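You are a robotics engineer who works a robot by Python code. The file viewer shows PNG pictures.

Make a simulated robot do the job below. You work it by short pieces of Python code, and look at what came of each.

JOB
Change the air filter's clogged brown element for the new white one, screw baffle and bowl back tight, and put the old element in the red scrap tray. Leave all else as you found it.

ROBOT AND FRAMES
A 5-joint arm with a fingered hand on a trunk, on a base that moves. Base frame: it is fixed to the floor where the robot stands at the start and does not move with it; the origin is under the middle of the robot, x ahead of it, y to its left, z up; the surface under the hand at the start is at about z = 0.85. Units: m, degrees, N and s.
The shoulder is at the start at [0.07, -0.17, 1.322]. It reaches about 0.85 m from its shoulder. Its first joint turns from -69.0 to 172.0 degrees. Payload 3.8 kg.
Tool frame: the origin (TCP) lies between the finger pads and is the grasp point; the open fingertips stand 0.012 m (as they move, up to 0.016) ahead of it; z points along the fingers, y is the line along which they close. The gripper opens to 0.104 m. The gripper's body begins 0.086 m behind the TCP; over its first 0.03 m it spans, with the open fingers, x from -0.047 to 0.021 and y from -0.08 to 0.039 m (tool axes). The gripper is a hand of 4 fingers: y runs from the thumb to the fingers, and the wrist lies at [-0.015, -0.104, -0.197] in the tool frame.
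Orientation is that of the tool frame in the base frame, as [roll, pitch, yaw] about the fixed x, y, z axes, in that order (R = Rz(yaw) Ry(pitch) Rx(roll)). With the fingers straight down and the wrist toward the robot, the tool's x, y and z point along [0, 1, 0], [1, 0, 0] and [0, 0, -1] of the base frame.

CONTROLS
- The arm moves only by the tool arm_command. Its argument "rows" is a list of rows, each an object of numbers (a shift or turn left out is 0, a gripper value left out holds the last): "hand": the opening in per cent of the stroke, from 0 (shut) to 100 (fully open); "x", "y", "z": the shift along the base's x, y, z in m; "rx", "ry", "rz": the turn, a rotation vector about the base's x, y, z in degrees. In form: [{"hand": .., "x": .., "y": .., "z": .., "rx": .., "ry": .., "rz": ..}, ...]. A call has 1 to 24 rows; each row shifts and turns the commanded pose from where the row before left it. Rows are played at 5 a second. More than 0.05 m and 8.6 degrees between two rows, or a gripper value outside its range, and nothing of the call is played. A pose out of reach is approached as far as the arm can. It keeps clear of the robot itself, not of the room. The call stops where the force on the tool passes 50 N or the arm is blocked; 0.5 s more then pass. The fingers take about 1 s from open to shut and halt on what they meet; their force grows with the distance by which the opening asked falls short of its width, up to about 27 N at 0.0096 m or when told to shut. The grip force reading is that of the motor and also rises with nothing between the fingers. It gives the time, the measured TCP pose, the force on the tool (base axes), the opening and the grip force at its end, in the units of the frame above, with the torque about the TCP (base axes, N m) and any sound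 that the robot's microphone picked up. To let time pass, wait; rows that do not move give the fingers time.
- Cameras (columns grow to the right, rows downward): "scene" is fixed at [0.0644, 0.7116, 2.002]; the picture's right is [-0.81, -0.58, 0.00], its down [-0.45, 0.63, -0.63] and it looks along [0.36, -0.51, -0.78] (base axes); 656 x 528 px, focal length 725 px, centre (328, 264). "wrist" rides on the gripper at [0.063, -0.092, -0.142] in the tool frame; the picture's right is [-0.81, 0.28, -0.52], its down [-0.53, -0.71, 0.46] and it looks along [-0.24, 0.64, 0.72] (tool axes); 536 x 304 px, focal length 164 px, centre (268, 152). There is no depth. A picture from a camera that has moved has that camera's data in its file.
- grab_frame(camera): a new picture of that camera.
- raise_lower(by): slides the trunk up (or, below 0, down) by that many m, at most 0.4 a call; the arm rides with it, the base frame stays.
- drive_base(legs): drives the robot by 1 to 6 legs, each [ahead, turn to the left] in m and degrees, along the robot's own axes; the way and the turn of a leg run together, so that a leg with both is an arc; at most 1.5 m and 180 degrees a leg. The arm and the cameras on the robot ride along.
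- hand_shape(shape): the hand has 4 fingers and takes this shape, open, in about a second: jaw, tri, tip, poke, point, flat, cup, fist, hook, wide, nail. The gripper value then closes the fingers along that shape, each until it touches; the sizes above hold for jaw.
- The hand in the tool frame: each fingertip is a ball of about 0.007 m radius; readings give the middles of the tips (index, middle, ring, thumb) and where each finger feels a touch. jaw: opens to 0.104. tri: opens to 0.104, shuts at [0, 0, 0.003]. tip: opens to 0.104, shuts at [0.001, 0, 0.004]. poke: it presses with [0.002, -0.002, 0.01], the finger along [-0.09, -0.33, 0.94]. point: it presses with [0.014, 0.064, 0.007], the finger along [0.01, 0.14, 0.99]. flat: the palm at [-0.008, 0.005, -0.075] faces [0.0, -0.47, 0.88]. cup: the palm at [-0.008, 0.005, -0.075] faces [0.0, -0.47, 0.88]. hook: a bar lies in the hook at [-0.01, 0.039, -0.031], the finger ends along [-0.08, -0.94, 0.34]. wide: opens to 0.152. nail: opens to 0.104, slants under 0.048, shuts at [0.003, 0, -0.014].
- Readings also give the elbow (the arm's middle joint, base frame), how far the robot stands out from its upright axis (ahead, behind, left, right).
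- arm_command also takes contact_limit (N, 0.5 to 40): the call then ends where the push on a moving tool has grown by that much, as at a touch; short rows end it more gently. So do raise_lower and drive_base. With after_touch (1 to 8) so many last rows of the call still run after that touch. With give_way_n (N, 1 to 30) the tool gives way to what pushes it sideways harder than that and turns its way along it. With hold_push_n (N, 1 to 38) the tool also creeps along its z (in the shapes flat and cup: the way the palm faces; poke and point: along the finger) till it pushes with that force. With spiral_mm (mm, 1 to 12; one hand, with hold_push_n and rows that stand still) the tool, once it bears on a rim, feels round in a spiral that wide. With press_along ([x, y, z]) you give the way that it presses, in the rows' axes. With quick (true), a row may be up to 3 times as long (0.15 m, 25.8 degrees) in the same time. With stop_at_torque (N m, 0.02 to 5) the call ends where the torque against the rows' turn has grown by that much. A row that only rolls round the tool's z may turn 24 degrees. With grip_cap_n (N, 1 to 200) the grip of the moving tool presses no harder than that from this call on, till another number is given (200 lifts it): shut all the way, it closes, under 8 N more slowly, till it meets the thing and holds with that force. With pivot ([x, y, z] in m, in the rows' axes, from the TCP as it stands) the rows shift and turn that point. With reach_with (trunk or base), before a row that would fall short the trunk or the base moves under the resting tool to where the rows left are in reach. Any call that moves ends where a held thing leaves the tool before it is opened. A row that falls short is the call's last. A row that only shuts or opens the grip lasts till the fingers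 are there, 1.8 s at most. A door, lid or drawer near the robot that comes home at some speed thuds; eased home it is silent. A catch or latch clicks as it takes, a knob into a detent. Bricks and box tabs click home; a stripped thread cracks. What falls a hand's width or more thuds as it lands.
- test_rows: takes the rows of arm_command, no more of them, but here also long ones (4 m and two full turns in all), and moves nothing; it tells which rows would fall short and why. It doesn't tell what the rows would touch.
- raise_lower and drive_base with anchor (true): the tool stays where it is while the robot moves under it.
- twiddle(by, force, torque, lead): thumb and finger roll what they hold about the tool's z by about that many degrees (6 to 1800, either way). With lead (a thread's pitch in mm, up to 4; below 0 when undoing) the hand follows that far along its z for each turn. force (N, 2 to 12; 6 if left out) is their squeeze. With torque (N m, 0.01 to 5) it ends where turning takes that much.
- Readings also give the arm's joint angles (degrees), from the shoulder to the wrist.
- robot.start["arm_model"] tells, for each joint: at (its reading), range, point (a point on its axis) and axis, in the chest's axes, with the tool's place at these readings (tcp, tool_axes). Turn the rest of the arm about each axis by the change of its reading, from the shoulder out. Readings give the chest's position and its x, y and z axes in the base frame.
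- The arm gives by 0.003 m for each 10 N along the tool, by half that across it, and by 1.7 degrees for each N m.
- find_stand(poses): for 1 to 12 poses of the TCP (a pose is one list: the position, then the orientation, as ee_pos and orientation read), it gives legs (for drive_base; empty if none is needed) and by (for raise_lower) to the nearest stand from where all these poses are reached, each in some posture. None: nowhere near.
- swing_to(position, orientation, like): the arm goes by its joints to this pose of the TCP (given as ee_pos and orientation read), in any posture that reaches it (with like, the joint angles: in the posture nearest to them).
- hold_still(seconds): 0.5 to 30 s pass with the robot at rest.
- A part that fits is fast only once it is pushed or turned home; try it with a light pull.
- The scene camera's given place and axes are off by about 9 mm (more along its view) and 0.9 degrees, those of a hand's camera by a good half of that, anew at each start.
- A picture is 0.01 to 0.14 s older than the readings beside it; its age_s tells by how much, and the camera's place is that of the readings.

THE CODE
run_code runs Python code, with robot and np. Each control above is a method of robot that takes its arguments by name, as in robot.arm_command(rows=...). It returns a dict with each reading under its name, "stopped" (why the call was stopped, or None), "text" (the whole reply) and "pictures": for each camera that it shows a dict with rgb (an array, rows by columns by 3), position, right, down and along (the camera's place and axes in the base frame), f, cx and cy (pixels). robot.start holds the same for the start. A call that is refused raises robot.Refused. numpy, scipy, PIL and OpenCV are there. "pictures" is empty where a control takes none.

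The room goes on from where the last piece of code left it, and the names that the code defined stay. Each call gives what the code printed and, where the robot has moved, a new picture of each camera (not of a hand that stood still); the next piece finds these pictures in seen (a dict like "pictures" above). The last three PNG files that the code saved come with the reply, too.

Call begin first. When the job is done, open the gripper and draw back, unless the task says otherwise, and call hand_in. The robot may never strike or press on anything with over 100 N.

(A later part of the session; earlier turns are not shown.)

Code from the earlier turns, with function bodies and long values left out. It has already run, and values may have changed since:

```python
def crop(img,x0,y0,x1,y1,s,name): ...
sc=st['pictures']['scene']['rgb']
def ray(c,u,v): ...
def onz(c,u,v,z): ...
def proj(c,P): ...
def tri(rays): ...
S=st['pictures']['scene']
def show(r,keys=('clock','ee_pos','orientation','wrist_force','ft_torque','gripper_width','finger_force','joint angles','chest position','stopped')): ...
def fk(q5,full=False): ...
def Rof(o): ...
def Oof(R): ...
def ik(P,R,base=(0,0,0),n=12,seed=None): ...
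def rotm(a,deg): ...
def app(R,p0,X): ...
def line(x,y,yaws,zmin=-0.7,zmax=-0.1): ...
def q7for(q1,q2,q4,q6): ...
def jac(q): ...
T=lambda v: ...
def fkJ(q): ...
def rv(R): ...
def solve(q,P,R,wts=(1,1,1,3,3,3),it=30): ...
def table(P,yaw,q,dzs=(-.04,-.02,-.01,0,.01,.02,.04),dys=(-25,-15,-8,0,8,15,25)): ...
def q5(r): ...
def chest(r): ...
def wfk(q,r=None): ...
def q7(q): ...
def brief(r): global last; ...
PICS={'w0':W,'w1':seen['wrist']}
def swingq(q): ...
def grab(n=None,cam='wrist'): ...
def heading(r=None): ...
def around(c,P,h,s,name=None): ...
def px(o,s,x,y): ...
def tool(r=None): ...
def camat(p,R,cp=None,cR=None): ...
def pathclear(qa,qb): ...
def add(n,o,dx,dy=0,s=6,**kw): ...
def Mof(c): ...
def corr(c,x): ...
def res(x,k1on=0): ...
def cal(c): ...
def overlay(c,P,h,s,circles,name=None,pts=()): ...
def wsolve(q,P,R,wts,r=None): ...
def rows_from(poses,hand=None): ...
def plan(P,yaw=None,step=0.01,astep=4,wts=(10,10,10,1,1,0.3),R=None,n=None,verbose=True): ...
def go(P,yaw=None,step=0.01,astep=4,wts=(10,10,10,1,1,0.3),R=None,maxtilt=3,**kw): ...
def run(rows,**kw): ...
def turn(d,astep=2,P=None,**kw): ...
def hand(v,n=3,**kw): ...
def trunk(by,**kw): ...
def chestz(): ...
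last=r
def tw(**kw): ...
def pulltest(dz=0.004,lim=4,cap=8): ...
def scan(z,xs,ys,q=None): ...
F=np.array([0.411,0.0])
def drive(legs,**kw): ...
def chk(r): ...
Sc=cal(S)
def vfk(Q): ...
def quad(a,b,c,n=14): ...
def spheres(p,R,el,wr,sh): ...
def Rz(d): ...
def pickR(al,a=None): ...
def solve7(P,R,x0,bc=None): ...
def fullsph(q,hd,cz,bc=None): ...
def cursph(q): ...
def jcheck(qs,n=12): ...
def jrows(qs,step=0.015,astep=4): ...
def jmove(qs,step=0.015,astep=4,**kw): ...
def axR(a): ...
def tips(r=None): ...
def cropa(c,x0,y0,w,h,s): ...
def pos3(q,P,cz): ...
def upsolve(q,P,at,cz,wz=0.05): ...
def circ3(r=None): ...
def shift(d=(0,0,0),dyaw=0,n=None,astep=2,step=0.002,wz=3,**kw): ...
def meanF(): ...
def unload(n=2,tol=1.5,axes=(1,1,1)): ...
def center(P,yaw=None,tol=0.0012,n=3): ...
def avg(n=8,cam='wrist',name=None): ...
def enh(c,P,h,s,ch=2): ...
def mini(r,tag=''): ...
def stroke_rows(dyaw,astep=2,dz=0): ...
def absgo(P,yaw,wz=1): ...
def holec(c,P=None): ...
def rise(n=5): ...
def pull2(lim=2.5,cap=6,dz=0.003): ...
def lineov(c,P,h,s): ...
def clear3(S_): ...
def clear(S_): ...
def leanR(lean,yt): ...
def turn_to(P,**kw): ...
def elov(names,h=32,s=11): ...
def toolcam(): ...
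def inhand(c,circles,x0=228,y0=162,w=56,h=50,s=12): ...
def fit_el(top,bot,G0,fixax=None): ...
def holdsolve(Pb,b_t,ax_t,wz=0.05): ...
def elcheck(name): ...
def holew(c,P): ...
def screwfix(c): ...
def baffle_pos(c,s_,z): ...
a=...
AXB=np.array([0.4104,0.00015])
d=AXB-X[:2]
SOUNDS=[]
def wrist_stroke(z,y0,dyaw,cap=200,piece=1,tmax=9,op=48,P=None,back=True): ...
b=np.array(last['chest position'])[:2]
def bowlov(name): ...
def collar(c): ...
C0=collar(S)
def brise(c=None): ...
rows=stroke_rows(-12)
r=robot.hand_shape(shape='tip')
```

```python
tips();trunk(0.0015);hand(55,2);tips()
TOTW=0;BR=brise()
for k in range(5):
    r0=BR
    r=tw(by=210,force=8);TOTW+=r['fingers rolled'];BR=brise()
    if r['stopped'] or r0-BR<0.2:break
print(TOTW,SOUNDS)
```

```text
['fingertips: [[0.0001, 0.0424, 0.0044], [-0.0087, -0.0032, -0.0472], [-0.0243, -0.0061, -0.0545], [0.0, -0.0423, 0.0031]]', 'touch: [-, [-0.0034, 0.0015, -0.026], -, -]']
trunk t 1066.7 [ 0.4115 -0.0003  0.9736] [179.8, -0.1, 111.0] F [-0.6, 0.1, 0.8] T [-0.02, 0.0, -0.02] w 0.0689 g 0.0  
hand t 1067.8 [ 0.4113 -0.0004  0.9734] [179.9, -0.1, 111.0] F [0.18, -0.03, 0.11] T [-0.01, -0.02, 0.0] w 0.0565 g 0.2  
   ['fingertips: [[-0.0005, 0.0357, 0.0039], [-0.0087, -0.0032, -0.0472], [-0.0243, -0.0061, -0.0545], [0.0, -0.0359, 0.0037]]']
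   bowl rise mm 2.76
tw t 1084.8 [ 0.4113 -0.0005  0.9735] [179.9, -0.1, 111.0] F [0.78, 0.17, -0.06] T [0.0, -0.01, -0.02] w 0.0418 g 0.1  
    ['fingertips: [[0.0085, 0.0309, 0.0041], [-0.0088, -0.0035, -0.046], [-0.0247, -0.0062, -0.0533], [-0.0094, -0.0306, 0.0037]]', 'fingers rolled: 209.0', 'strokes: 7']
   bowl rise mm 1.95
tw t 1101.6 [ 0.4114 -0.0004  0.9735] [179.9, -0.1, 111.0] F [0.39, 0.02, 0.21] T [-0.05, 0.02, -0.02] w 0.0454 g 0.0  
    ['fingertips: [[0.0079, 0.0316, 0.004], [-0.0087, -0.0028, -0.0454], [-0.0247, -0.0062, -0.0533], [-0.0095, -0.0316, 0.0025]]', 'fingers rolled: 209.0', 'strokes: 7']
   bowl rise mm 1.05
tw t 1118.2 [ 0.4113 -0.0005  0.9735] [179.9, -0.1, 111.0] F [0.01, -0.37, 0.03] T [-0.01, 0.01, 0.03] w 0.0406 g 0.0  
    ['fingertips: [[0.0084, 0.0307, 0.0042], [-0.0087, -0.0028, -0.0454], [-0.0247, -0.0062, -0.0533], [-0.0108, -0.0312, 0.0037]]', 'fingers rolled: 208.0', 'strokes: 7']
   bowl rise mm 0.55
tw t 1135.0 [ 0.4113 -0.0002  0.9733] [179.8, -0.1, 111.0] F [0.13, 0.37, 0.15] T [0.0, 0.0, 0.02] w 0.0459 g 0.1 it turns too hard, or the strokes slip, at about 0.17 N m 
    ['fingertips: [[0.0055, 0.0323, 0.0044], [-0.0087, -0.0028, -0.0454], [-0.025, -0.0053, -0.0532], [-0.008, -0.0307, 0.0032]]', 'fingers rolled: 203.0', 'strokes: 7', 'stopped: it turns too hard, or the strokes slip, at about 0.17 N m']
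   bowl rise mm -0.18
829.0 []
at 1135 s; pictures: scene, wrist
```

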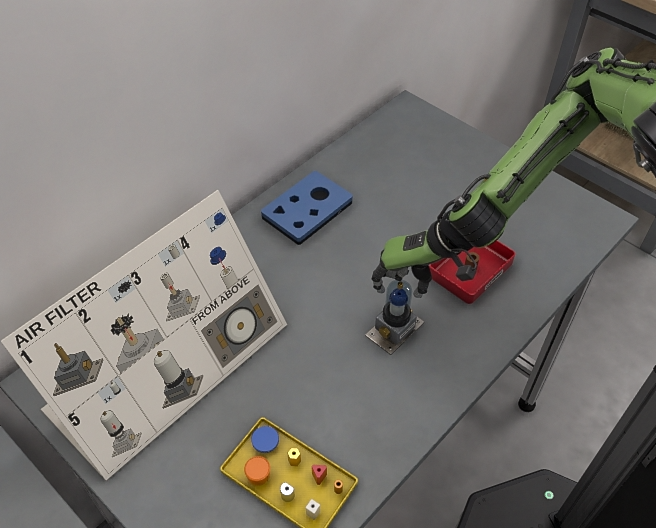

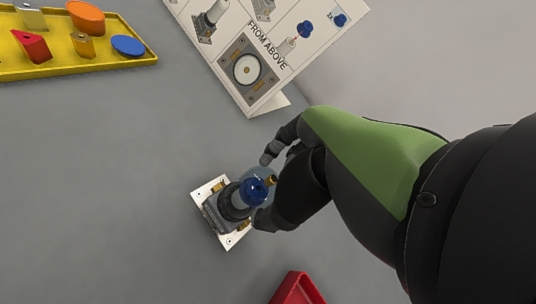

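```python
hand(60,2)
chk(trunk(1.485-chestz()))
chk(go([*F,1.028],110))
r=robot.hand_shape(shape='tri');mini(r)
hand(68)
chk(go([*F,0.990],111,step=0.008,contact_limit=3))
absgo([*F,0.987],122)
chk(trunk(0.961-last['ee_pos'][2],contact_limit=3))
out=wrist_stroke(0.961,124,-26,tmax=0.46,op=66);brise()
```

```text
hand t 1135.8 [ 0.4113 -0.0001  0.9732] [179.8, -0.1, 111.0] F [0.11, -0.11, -0.09] T [0.0, 0.01, 0.01] w 0.0656 g 0.1  
trunk t 1136.7 [0.4116 0.0001 0.9895] [179.8, -0.1, 111.0] F [-1.0, 0.6, 0.0] T [-0.01, 0.01, 0.0] w 0.0657 g 0.0  
plan n 4 q [-49.1  67.2 125.4 -56.6  93.4] end err [ 0.   0.  -0.   0.   0.2 -0.3] worst [0.  0.  0.  0.1 0.2 0.3]
 t 1137.8 [0.4096 0.0013 1.0273] [179.8, -0.1, 110.6] F [0.1, 0.3, 1.3] T [0.02, 0.01, 0.01] w 0.0657 g 0.0  
 t 1138.7 [0.4101 0.0011 1.0286] [179.8, -0.1, 110.6] F [-0.4, -0.1, 0.0] T [0.01, -0.03, 0.02] w 0.0959 g 0.1  
hand t 1140.8 [0.4102 0.0013 1.0287] [179.8, -0.1, 110.6] F [0.19, 0.0, -0.01] T [-0.01, -0.01, 0.01] w 0.0686 g 0.2  
plan n 5 q [-42.5  53.4 118.2 -52.4  78.2] end err [ 0.  -0.   0.   0.1  0.2  0.1] worst [0.  0.  0.  0.1 0.2 0.2]
 t 1142.7 [ 0.4102 -0.0006  0.9893] [179.9, -0.1, 110.6] F [1.2, -0.7, -0.7] T [0.03, -0.01, -0.02] w 0.0686 g 0.0  
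abs t 1143.6 [0.4111 0.0001 0.9865] [179.4, -0.1, 122.1] F [0.0, -0.6, -0.6] T [0.0, 0.0, -0.05] w 0.0686 g 0.0  
trunk t 1145.8 [0.4093 0.0002 0.9619] [179.1, -0.2, 122.1] F [0.3, 0.3, -0.8] T [-0.03, 0.01, 0.01] w 0.0686 g 0.1  
abs t 1146.4 [0.4096 0.0004 0.9619] [179.0, -0.2, 123.8] F [-0.3, 0.5, -0.3] T [-0.01, -0.03, -0.02] w 0.0686 g 0.0  
grip t 1149.9 [0.4096 0.0002 0.9616] [179.0, -0.3, 123.8] F [0.6, 0.36, 0.01] T [-0.01, 0.0, 0.0] w 0.0364 g 19.1  
   ['fingertips: [[0.0087, 0.026, 0.0038], [-0.0092, 0.0258, 0.0033], [-0.0258, -0.004, -0.0662], [-0.0005, -0.0283, 0.0029]]', 'touch: [[0.0085, 0.0215, 0.0036], [-0.0078, 0.0215, 0.0039], -, [-0.0003, -0.0221, 0.003]]']
   yaw,Tz,Flat,Fz,thumbx [(122.1, 0.12, 0.3, 0.36, -0.5), (120.4, 0.17, 1.3, 0.54, -2.0), (118.3, 0.22, 0.3, -0.44, -1.7), (116.4, 0.25, 2.4, 0.5, -1.7), (114.4, 0.25, 2.1, 0.08, -1.7), (112.6, 0.31, 2.4, 0.29, -1.7), (110.7, 0.3, 1.5, 0.56, 0.1), (108.7, 0.24, 2.7, 0.33, 1.3), (106.3, 0.3, 0.8, -0.1, 2.2), (104.8, 0.37, 2.4, -0.25, 0.5), (103.1, 0.39, 3.6, -0.27, 0.5), (100.6, 0.41, 3.6, 0.33, 0.5), (98.8, 0.42, 3.4, 0.05, -0.4)] 
   ['fingertips: [[0.0093, 0.025, 0.0041], [-0.0086, 0.026, 0.0045], [-0.0258, -0.004, -0.0662], [-0.0004, -0.0267, 0.0026]]', 'touch: [[0.0071, 0.0203, 0.0035], [-0.0069, 0.0219, 0.0038], -, [0.0002, -0.0233, 0.0027]]']
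hand t 1161.1 [0.4117 0.0008 0.9608] [-179.2, -0.5, 98.5] F [-0.8, 2.9, -0.39] T [0.05, -0.02, 0.25] w 0.0379 g 6.9  
hand t 1163.4 [0.411  0.0001 0.961 ] [-178.9, -0.2, 98.0] F [0.18, 0.46, 0.05] T [0.01, 0.02, 0.01] w 0.0689 g 0.0  
   bowl rise mm -0.08
at 1163 s; pictures: scene, wrist
```

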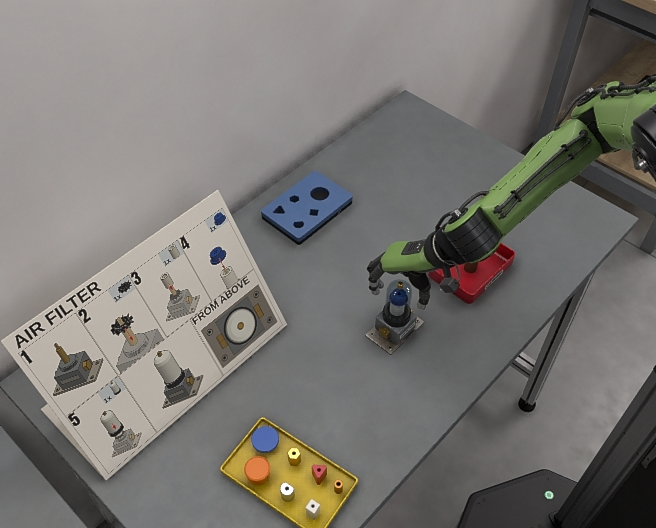

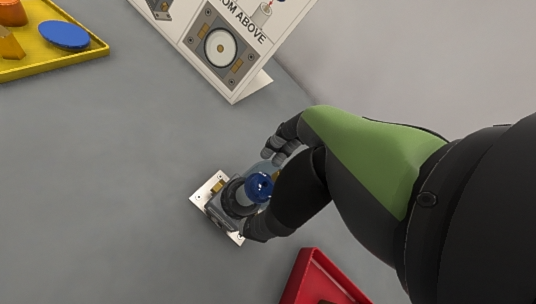

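```python
out=wrist_stroke(0.961,122,-22,tmax=0.46,op=66);brise();print(SOUNDS)
```

```text
abs t 1164.5 [0.4112 0.0012 0.9603] [179.2, 0.1, 122.1] F [-0.4, 0.0, -0.3] T [-0.03, 0.01, 0.05] w 0.0689 g 0.0  
grip t 1168.3 [0.4114 0.0013 0.9603] [179.1, 0.1, 121.9] F [1.03, 0.8, -0.09] T [0.02, 0.0, 0.02] w 0.0334 g 27.7  
   ['fingertips: [[0.0088, 0.0252, 0.003], [-0.01, 0.0249, 0.0035], [-0.0245, -0.0034, -0.0649], [0.0002, -0.0273, 0.0026]]', 'touch: [[0.0079, 0.021, 0.0032], [-0.0066, 0.0226, 0.004], -, [0.0002, -0.022, 0.0033]]']
   yaw,Tz,Flat,Fz,thumbx [(120.2, 0.03, 1.2, 0.35, -1.4), (118.1, 0.07, 1.4, 0.43, -2.0), (116.3, 0.21, 2.6, -0.09, -2.0), (114.7, 0.34, 3.0, -0.29, -1.9), (112.8, 0.4, 3.1, -0.2, -1.9), (111.0, 0.55, 2.3, -0.03, -1.9)] 
   ['fingertips: [[0.0093, 0.0243, 0.0046], [-0.0102, 0.025, 0.0039], [-0.0247, -0.0037, -0.0662], [-0.0019, -0.0273, 0.0029]]', 'touch: [[0.0067, 0.022, 0.0041], [-0.0067, 0.0213, 0.0042], -, [-0.0021, -0.0229, 0.0029]]']
hand t 1173.6 [0.4117 0.0015 0.9603] [179.8, -0.2, 110.7] F [1.12, 2.13, 0.19] T [0.05, -0.07, 0.32] w 0.0357 g 7.4  
hand t 1175.1 [ 0.4119 -0.0004  0.9603] [179.8, -0.2, 110.0] F [0.24, 0.97, 0.41] T [0.01, -0.01, -0.01] w 0.0707 g 0.1  
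   bowl rise mm -0.07
[]
at 1175 s; pictures: scene, wrist
```

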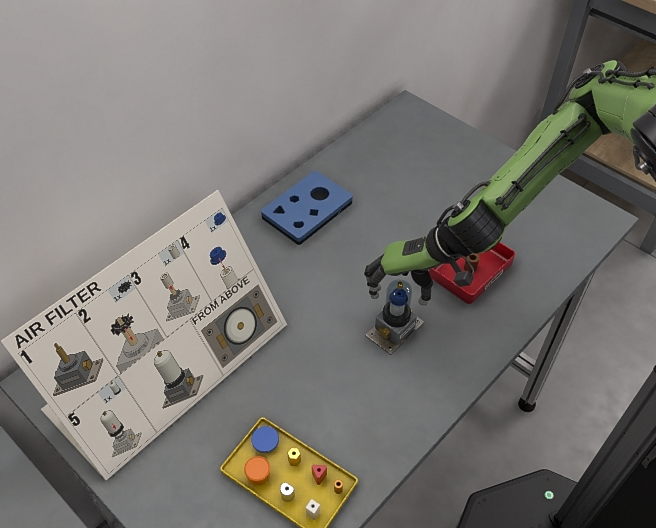

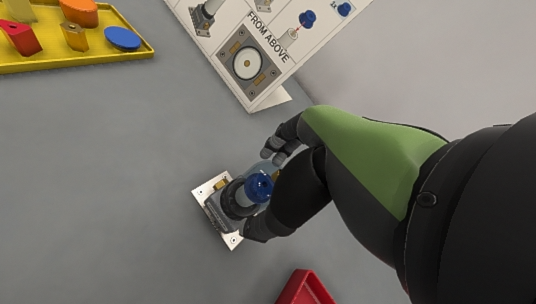

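```python
r=hand(80)
chk(trunk(1.485-chestz()))
chk(go([*F,1.03],110))
```

```text
hand t 1176.1 [ 0.4119 -0.0003  0.9603] [179.8, -0.2, 110.0] F [0.28, 0.05, -0.11] T [0.03, 0.04, 0.01] w 0.085 g 0.0  
trunk t 1177.0 [ 0.4101 -0.0014  0.9808] [179.9, -0.2, 109.8] F [-0.7, -0.6, -0.3] T [-0.01, -0.05, 0.0] w 0.085 g 0.0  
plan n 5 q [-50.5  70.5 126.2 -56.7  96.9] end err [ 0.   0.  -0.   0.   0.2 -0.5] worst [0.  0.  0.  0.2 0.4 0.6]
 t 1178.5 [0.4114 0.002  1.0312] [179.8, -0.1, 110.4] F [-0.1, -0.1, 0.7] T [0.01, 0.03, 0.01] w 0.085 g 0.1
at 1178 s; pictures: scene, wrist
```

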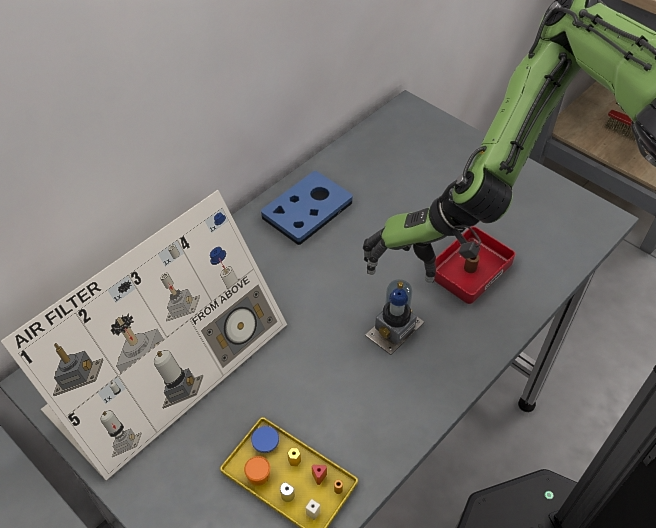

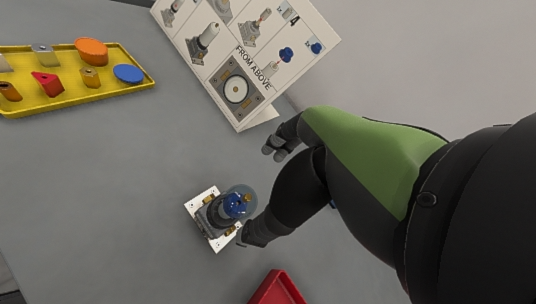

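```python
hand(100)
print(wfk([-30,56,122,-62,82])[0])
r=swingq([-30,56,122,-62,82])
print(r['text'][:900])
```

```text
hand t 1179.8 [0.4115 0.0019 1.031 ] [179.8, 0.0, 110.4] F [0.0, -0.2, -0.18] T [0.02, 0.02, 0.02] w 0.1011 g 0.1  
[0.4755 0.0694 1.0621]
clock: 1181.2 | ee_pos: [0.4757, 0.0694, 1.0618] | orientation: [169.5, -3.9, 106.3] | wrist_force: [-0.6, 0.2, -0.3] | ft_torque: [0.01, 0.0, 0.01] | gripper_width: 0.1011 | finger_force: 0.0 | joint angles: [-30.1, 56.2, 0.0, 122.0, 0.0, -61.9, 82.1] | chest position: [-0.0821, 0.0019, 1.4826]
clock: 1181.2
ee_pos: [0.4757, 0.0694, 1.0618]
orientation: [169.5, -3.9, 106.3]
wrist_force: [-0.6, 0.2, -0.3]
ft_torque: [0.01, 0.0, 0.01]
gripper_width: 0.1011
finger_force: 0.0
shape: tri
fingertips: [[0.0093, 0.0578, 0.0018], [-0.0092, 0.0589, 0.0039], [-0.0254, -0.007, -0.0555], [-0.0001, -0.0592, 0.0022]]
joint angles: [-30.1, 56.2, 0.0, 122.0, 0.0, -61.9, 82.1]
elbow: [0.285, -0.265, 1.3038]
trunk travel left (down, up): [-0.935, 0.005]
robot x, y, heading: [-0.0825, 0.004, 53.8]
stands out: [0.446, 0.272, 0.309, 0.531]
chest position: [-0.0821, 0.0019, 1.4826]
chest axes: [[0.5898, 0.8075, 0.0001], [-0.8075, 0.5898, 0.0003], [0.0001, -0.0002, 1.0]]
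at 1181 s; pictures: scene, wrist
```

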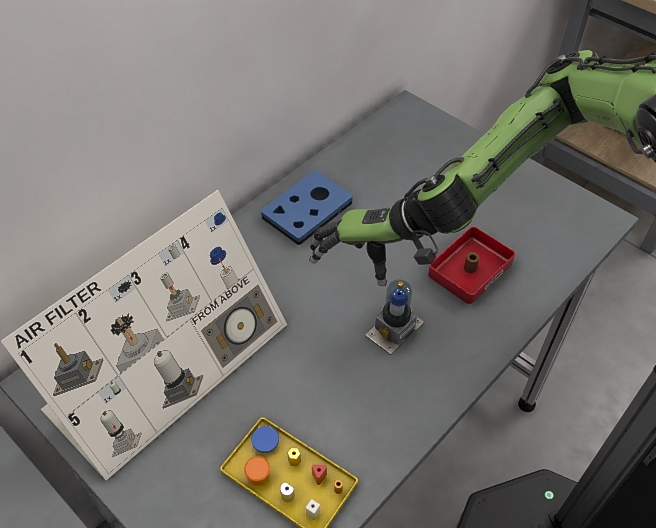

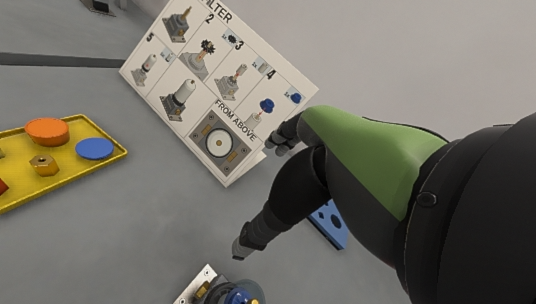

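```python
r=drive([[0,-45]])
print(r['stopped'], r['ee_pos'], r['elbow'])
r=robot.hold_still(seconds=3); print(r['text'][:400])
c=avg(5,'scene')
brise(c)
from PIL import Image
a=np.asarray(c).astype(np.uint8); b=np.asarray(sc).astype(np.uint8)
Image.fromarray(np.hstack([b,a])).save('final_cmp.png')
def cr(im): return np.asarray(Image.fromarray(im[215:365,350:530]).resize((720,600),Image.LANCZOS))
Image.fromarray(np.hstack([cr(b),cr(a)])).save('final_zoom.png')
d=np.abs(a.astype(float)-b.astype(float)).max(2)
Image.fromarray(np.clip(d*3,0,255).astype(np.uint8)).save('final_diff.png')
```

```text
drive t 1183.7 [ 0.3598 -0.3434  1.0623] [169.6, -3.9, 61.4] F [0.9, -0.3, -0.1] T [0.01, 0.01, 0.01] w 0.1011 g 0.2  
   base [-0.0819, 0.0022, 1.4826] 8.96
None [0.3598, -0.3434, 1.0623] [-0.011, -0.4455, 1.3041]
clock: 1186.7
ee_pos: [0.3598, -0.3432, 1.0622]
orientation: [169.6, -3.9, 61.4]
wrist_force: [-0.4, 0.2, -0.9]
mean force: [-0.03, 0.01, -0.07]
ft_torque: [0.0, 0.0, 0.01]
gripper_width: 0.1011
finger_force: 0.2
shape: tri
fingertips: [[0.0093, 0.0578, 0.0018], [-0.0092, 0.0589, 0.0039], [-0.0254, -0.007, -0.0555], [-0.0001, -0.0592, 0.0022]]
joint angles: [-30.3, 56.4, 0.0, 122.0, 0.0, -61.7, 82
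   bowl rise mm -0.01
Traceback (most recent call last):
  File "code122", line 7, in <module>
    a=np.asarray(c).astype(np.uint8); b=np.asarray(sc).astype(np.uint8)
TypeError: int() argument must be a string, a bytes-like object or a real number, not 'dict'
at 1187 s; pictures: scene, wrist
```

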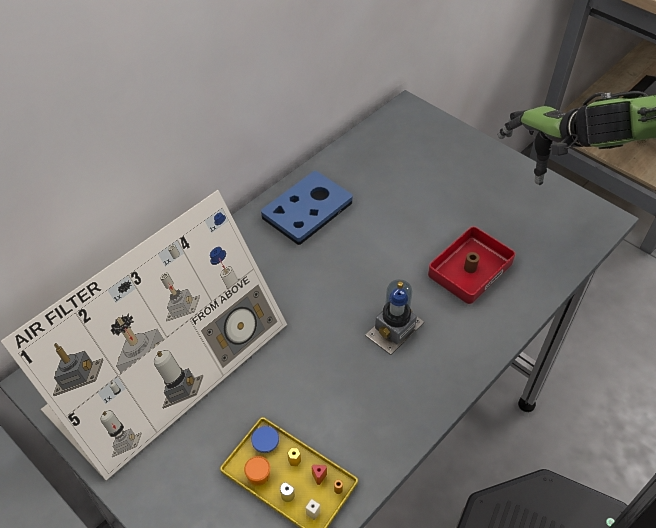

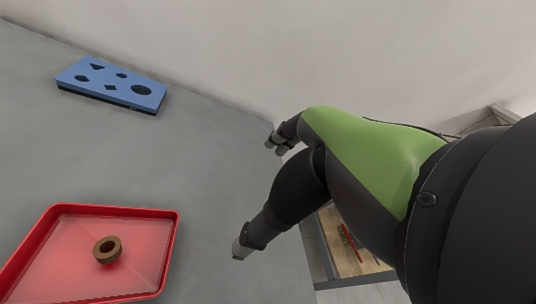

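```python
from PIL import Image
a=np.clip(np.asarray(c['rgb']),0,255).astype(np.uint8); b=np.asarray(robot.start['pictures']['scene']['rgb']).astype(np.uint8)
Image.fromarray(np.hstack([b,a])).save('final_cmp.png')
def cr_(im): return np.asarray(Image.fromarray(im[215:365,350:530]).resize((720,600),Image.LANCZOS))
Image.fromarray(np.hstack([cr_(b),cr_(a)])).save('final_zoom.png')
d=np.abs(a.astype(float)-b.astype(float)).max(2)
Image.fromarray(np.clip(d*3,0,255).astype(np.uint8)).save('final_diff.png')
```

```text
at 1187 s; pictures: final_cmp.png, final_zoom.png, final_diff.png
```

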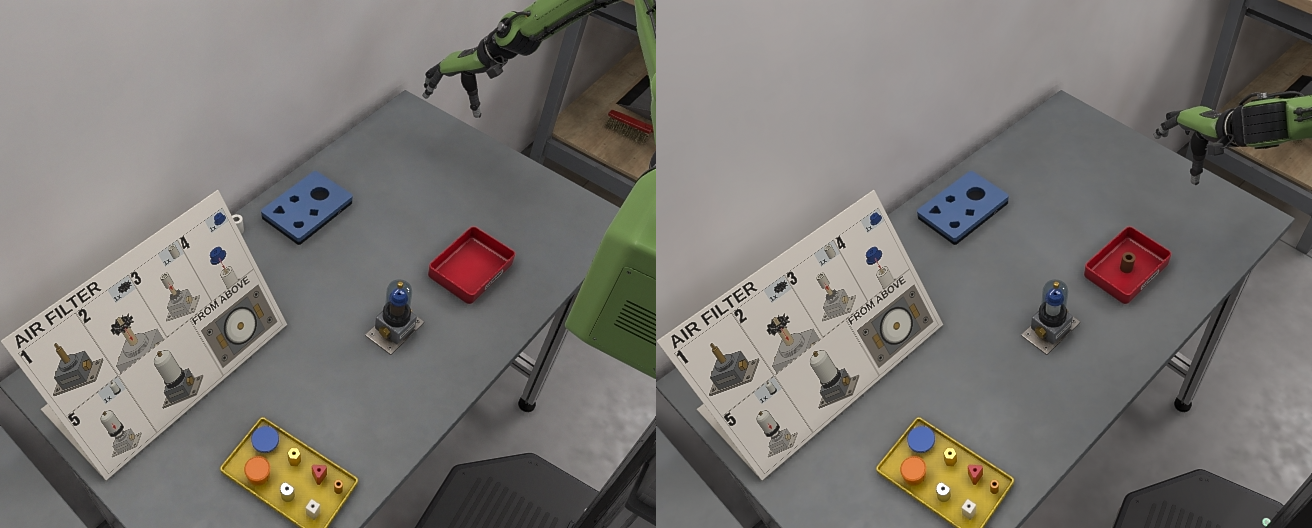

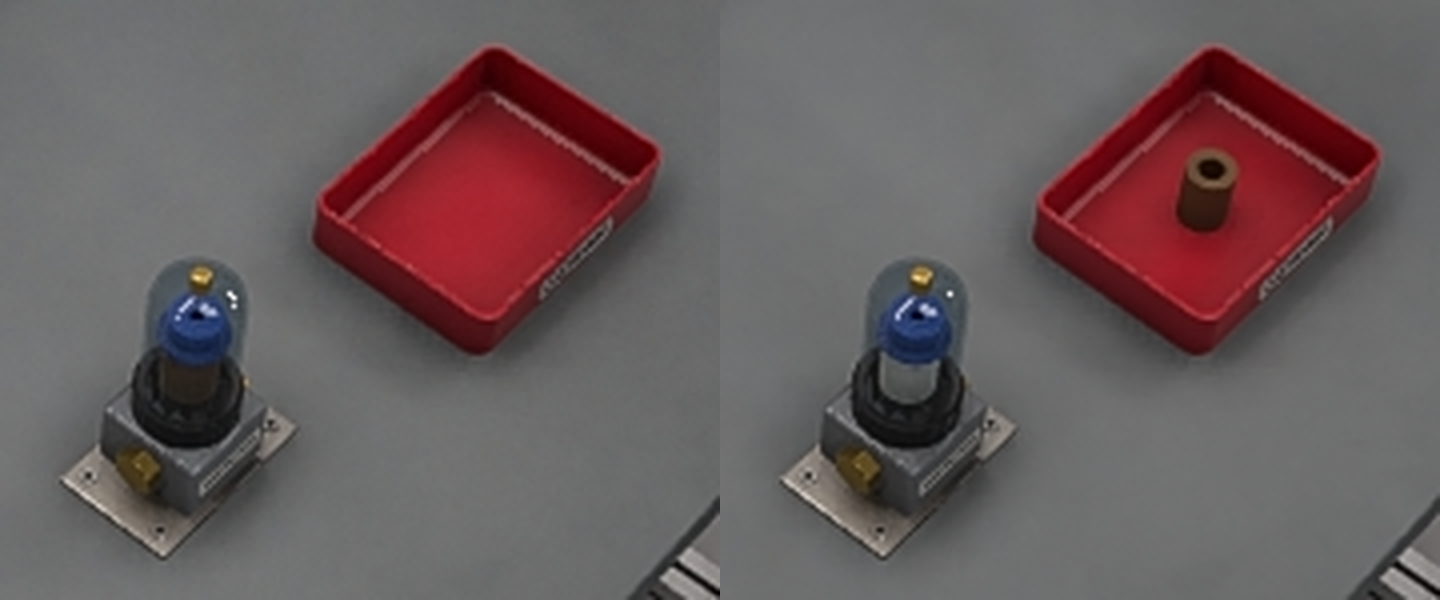

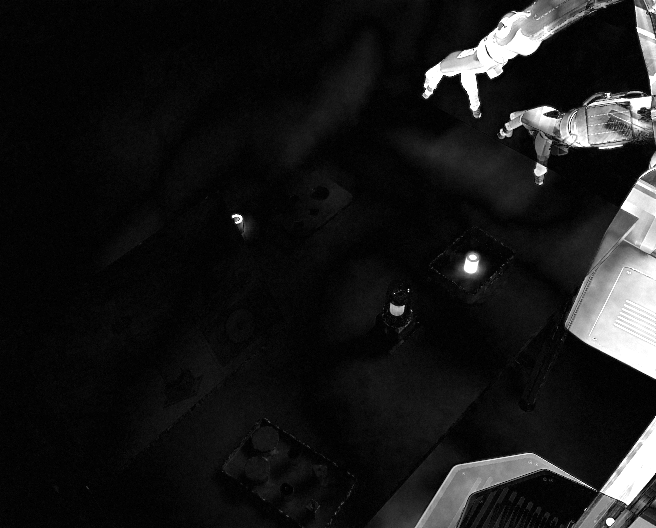

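Request:
hand_in()

```text
Handed in.
```

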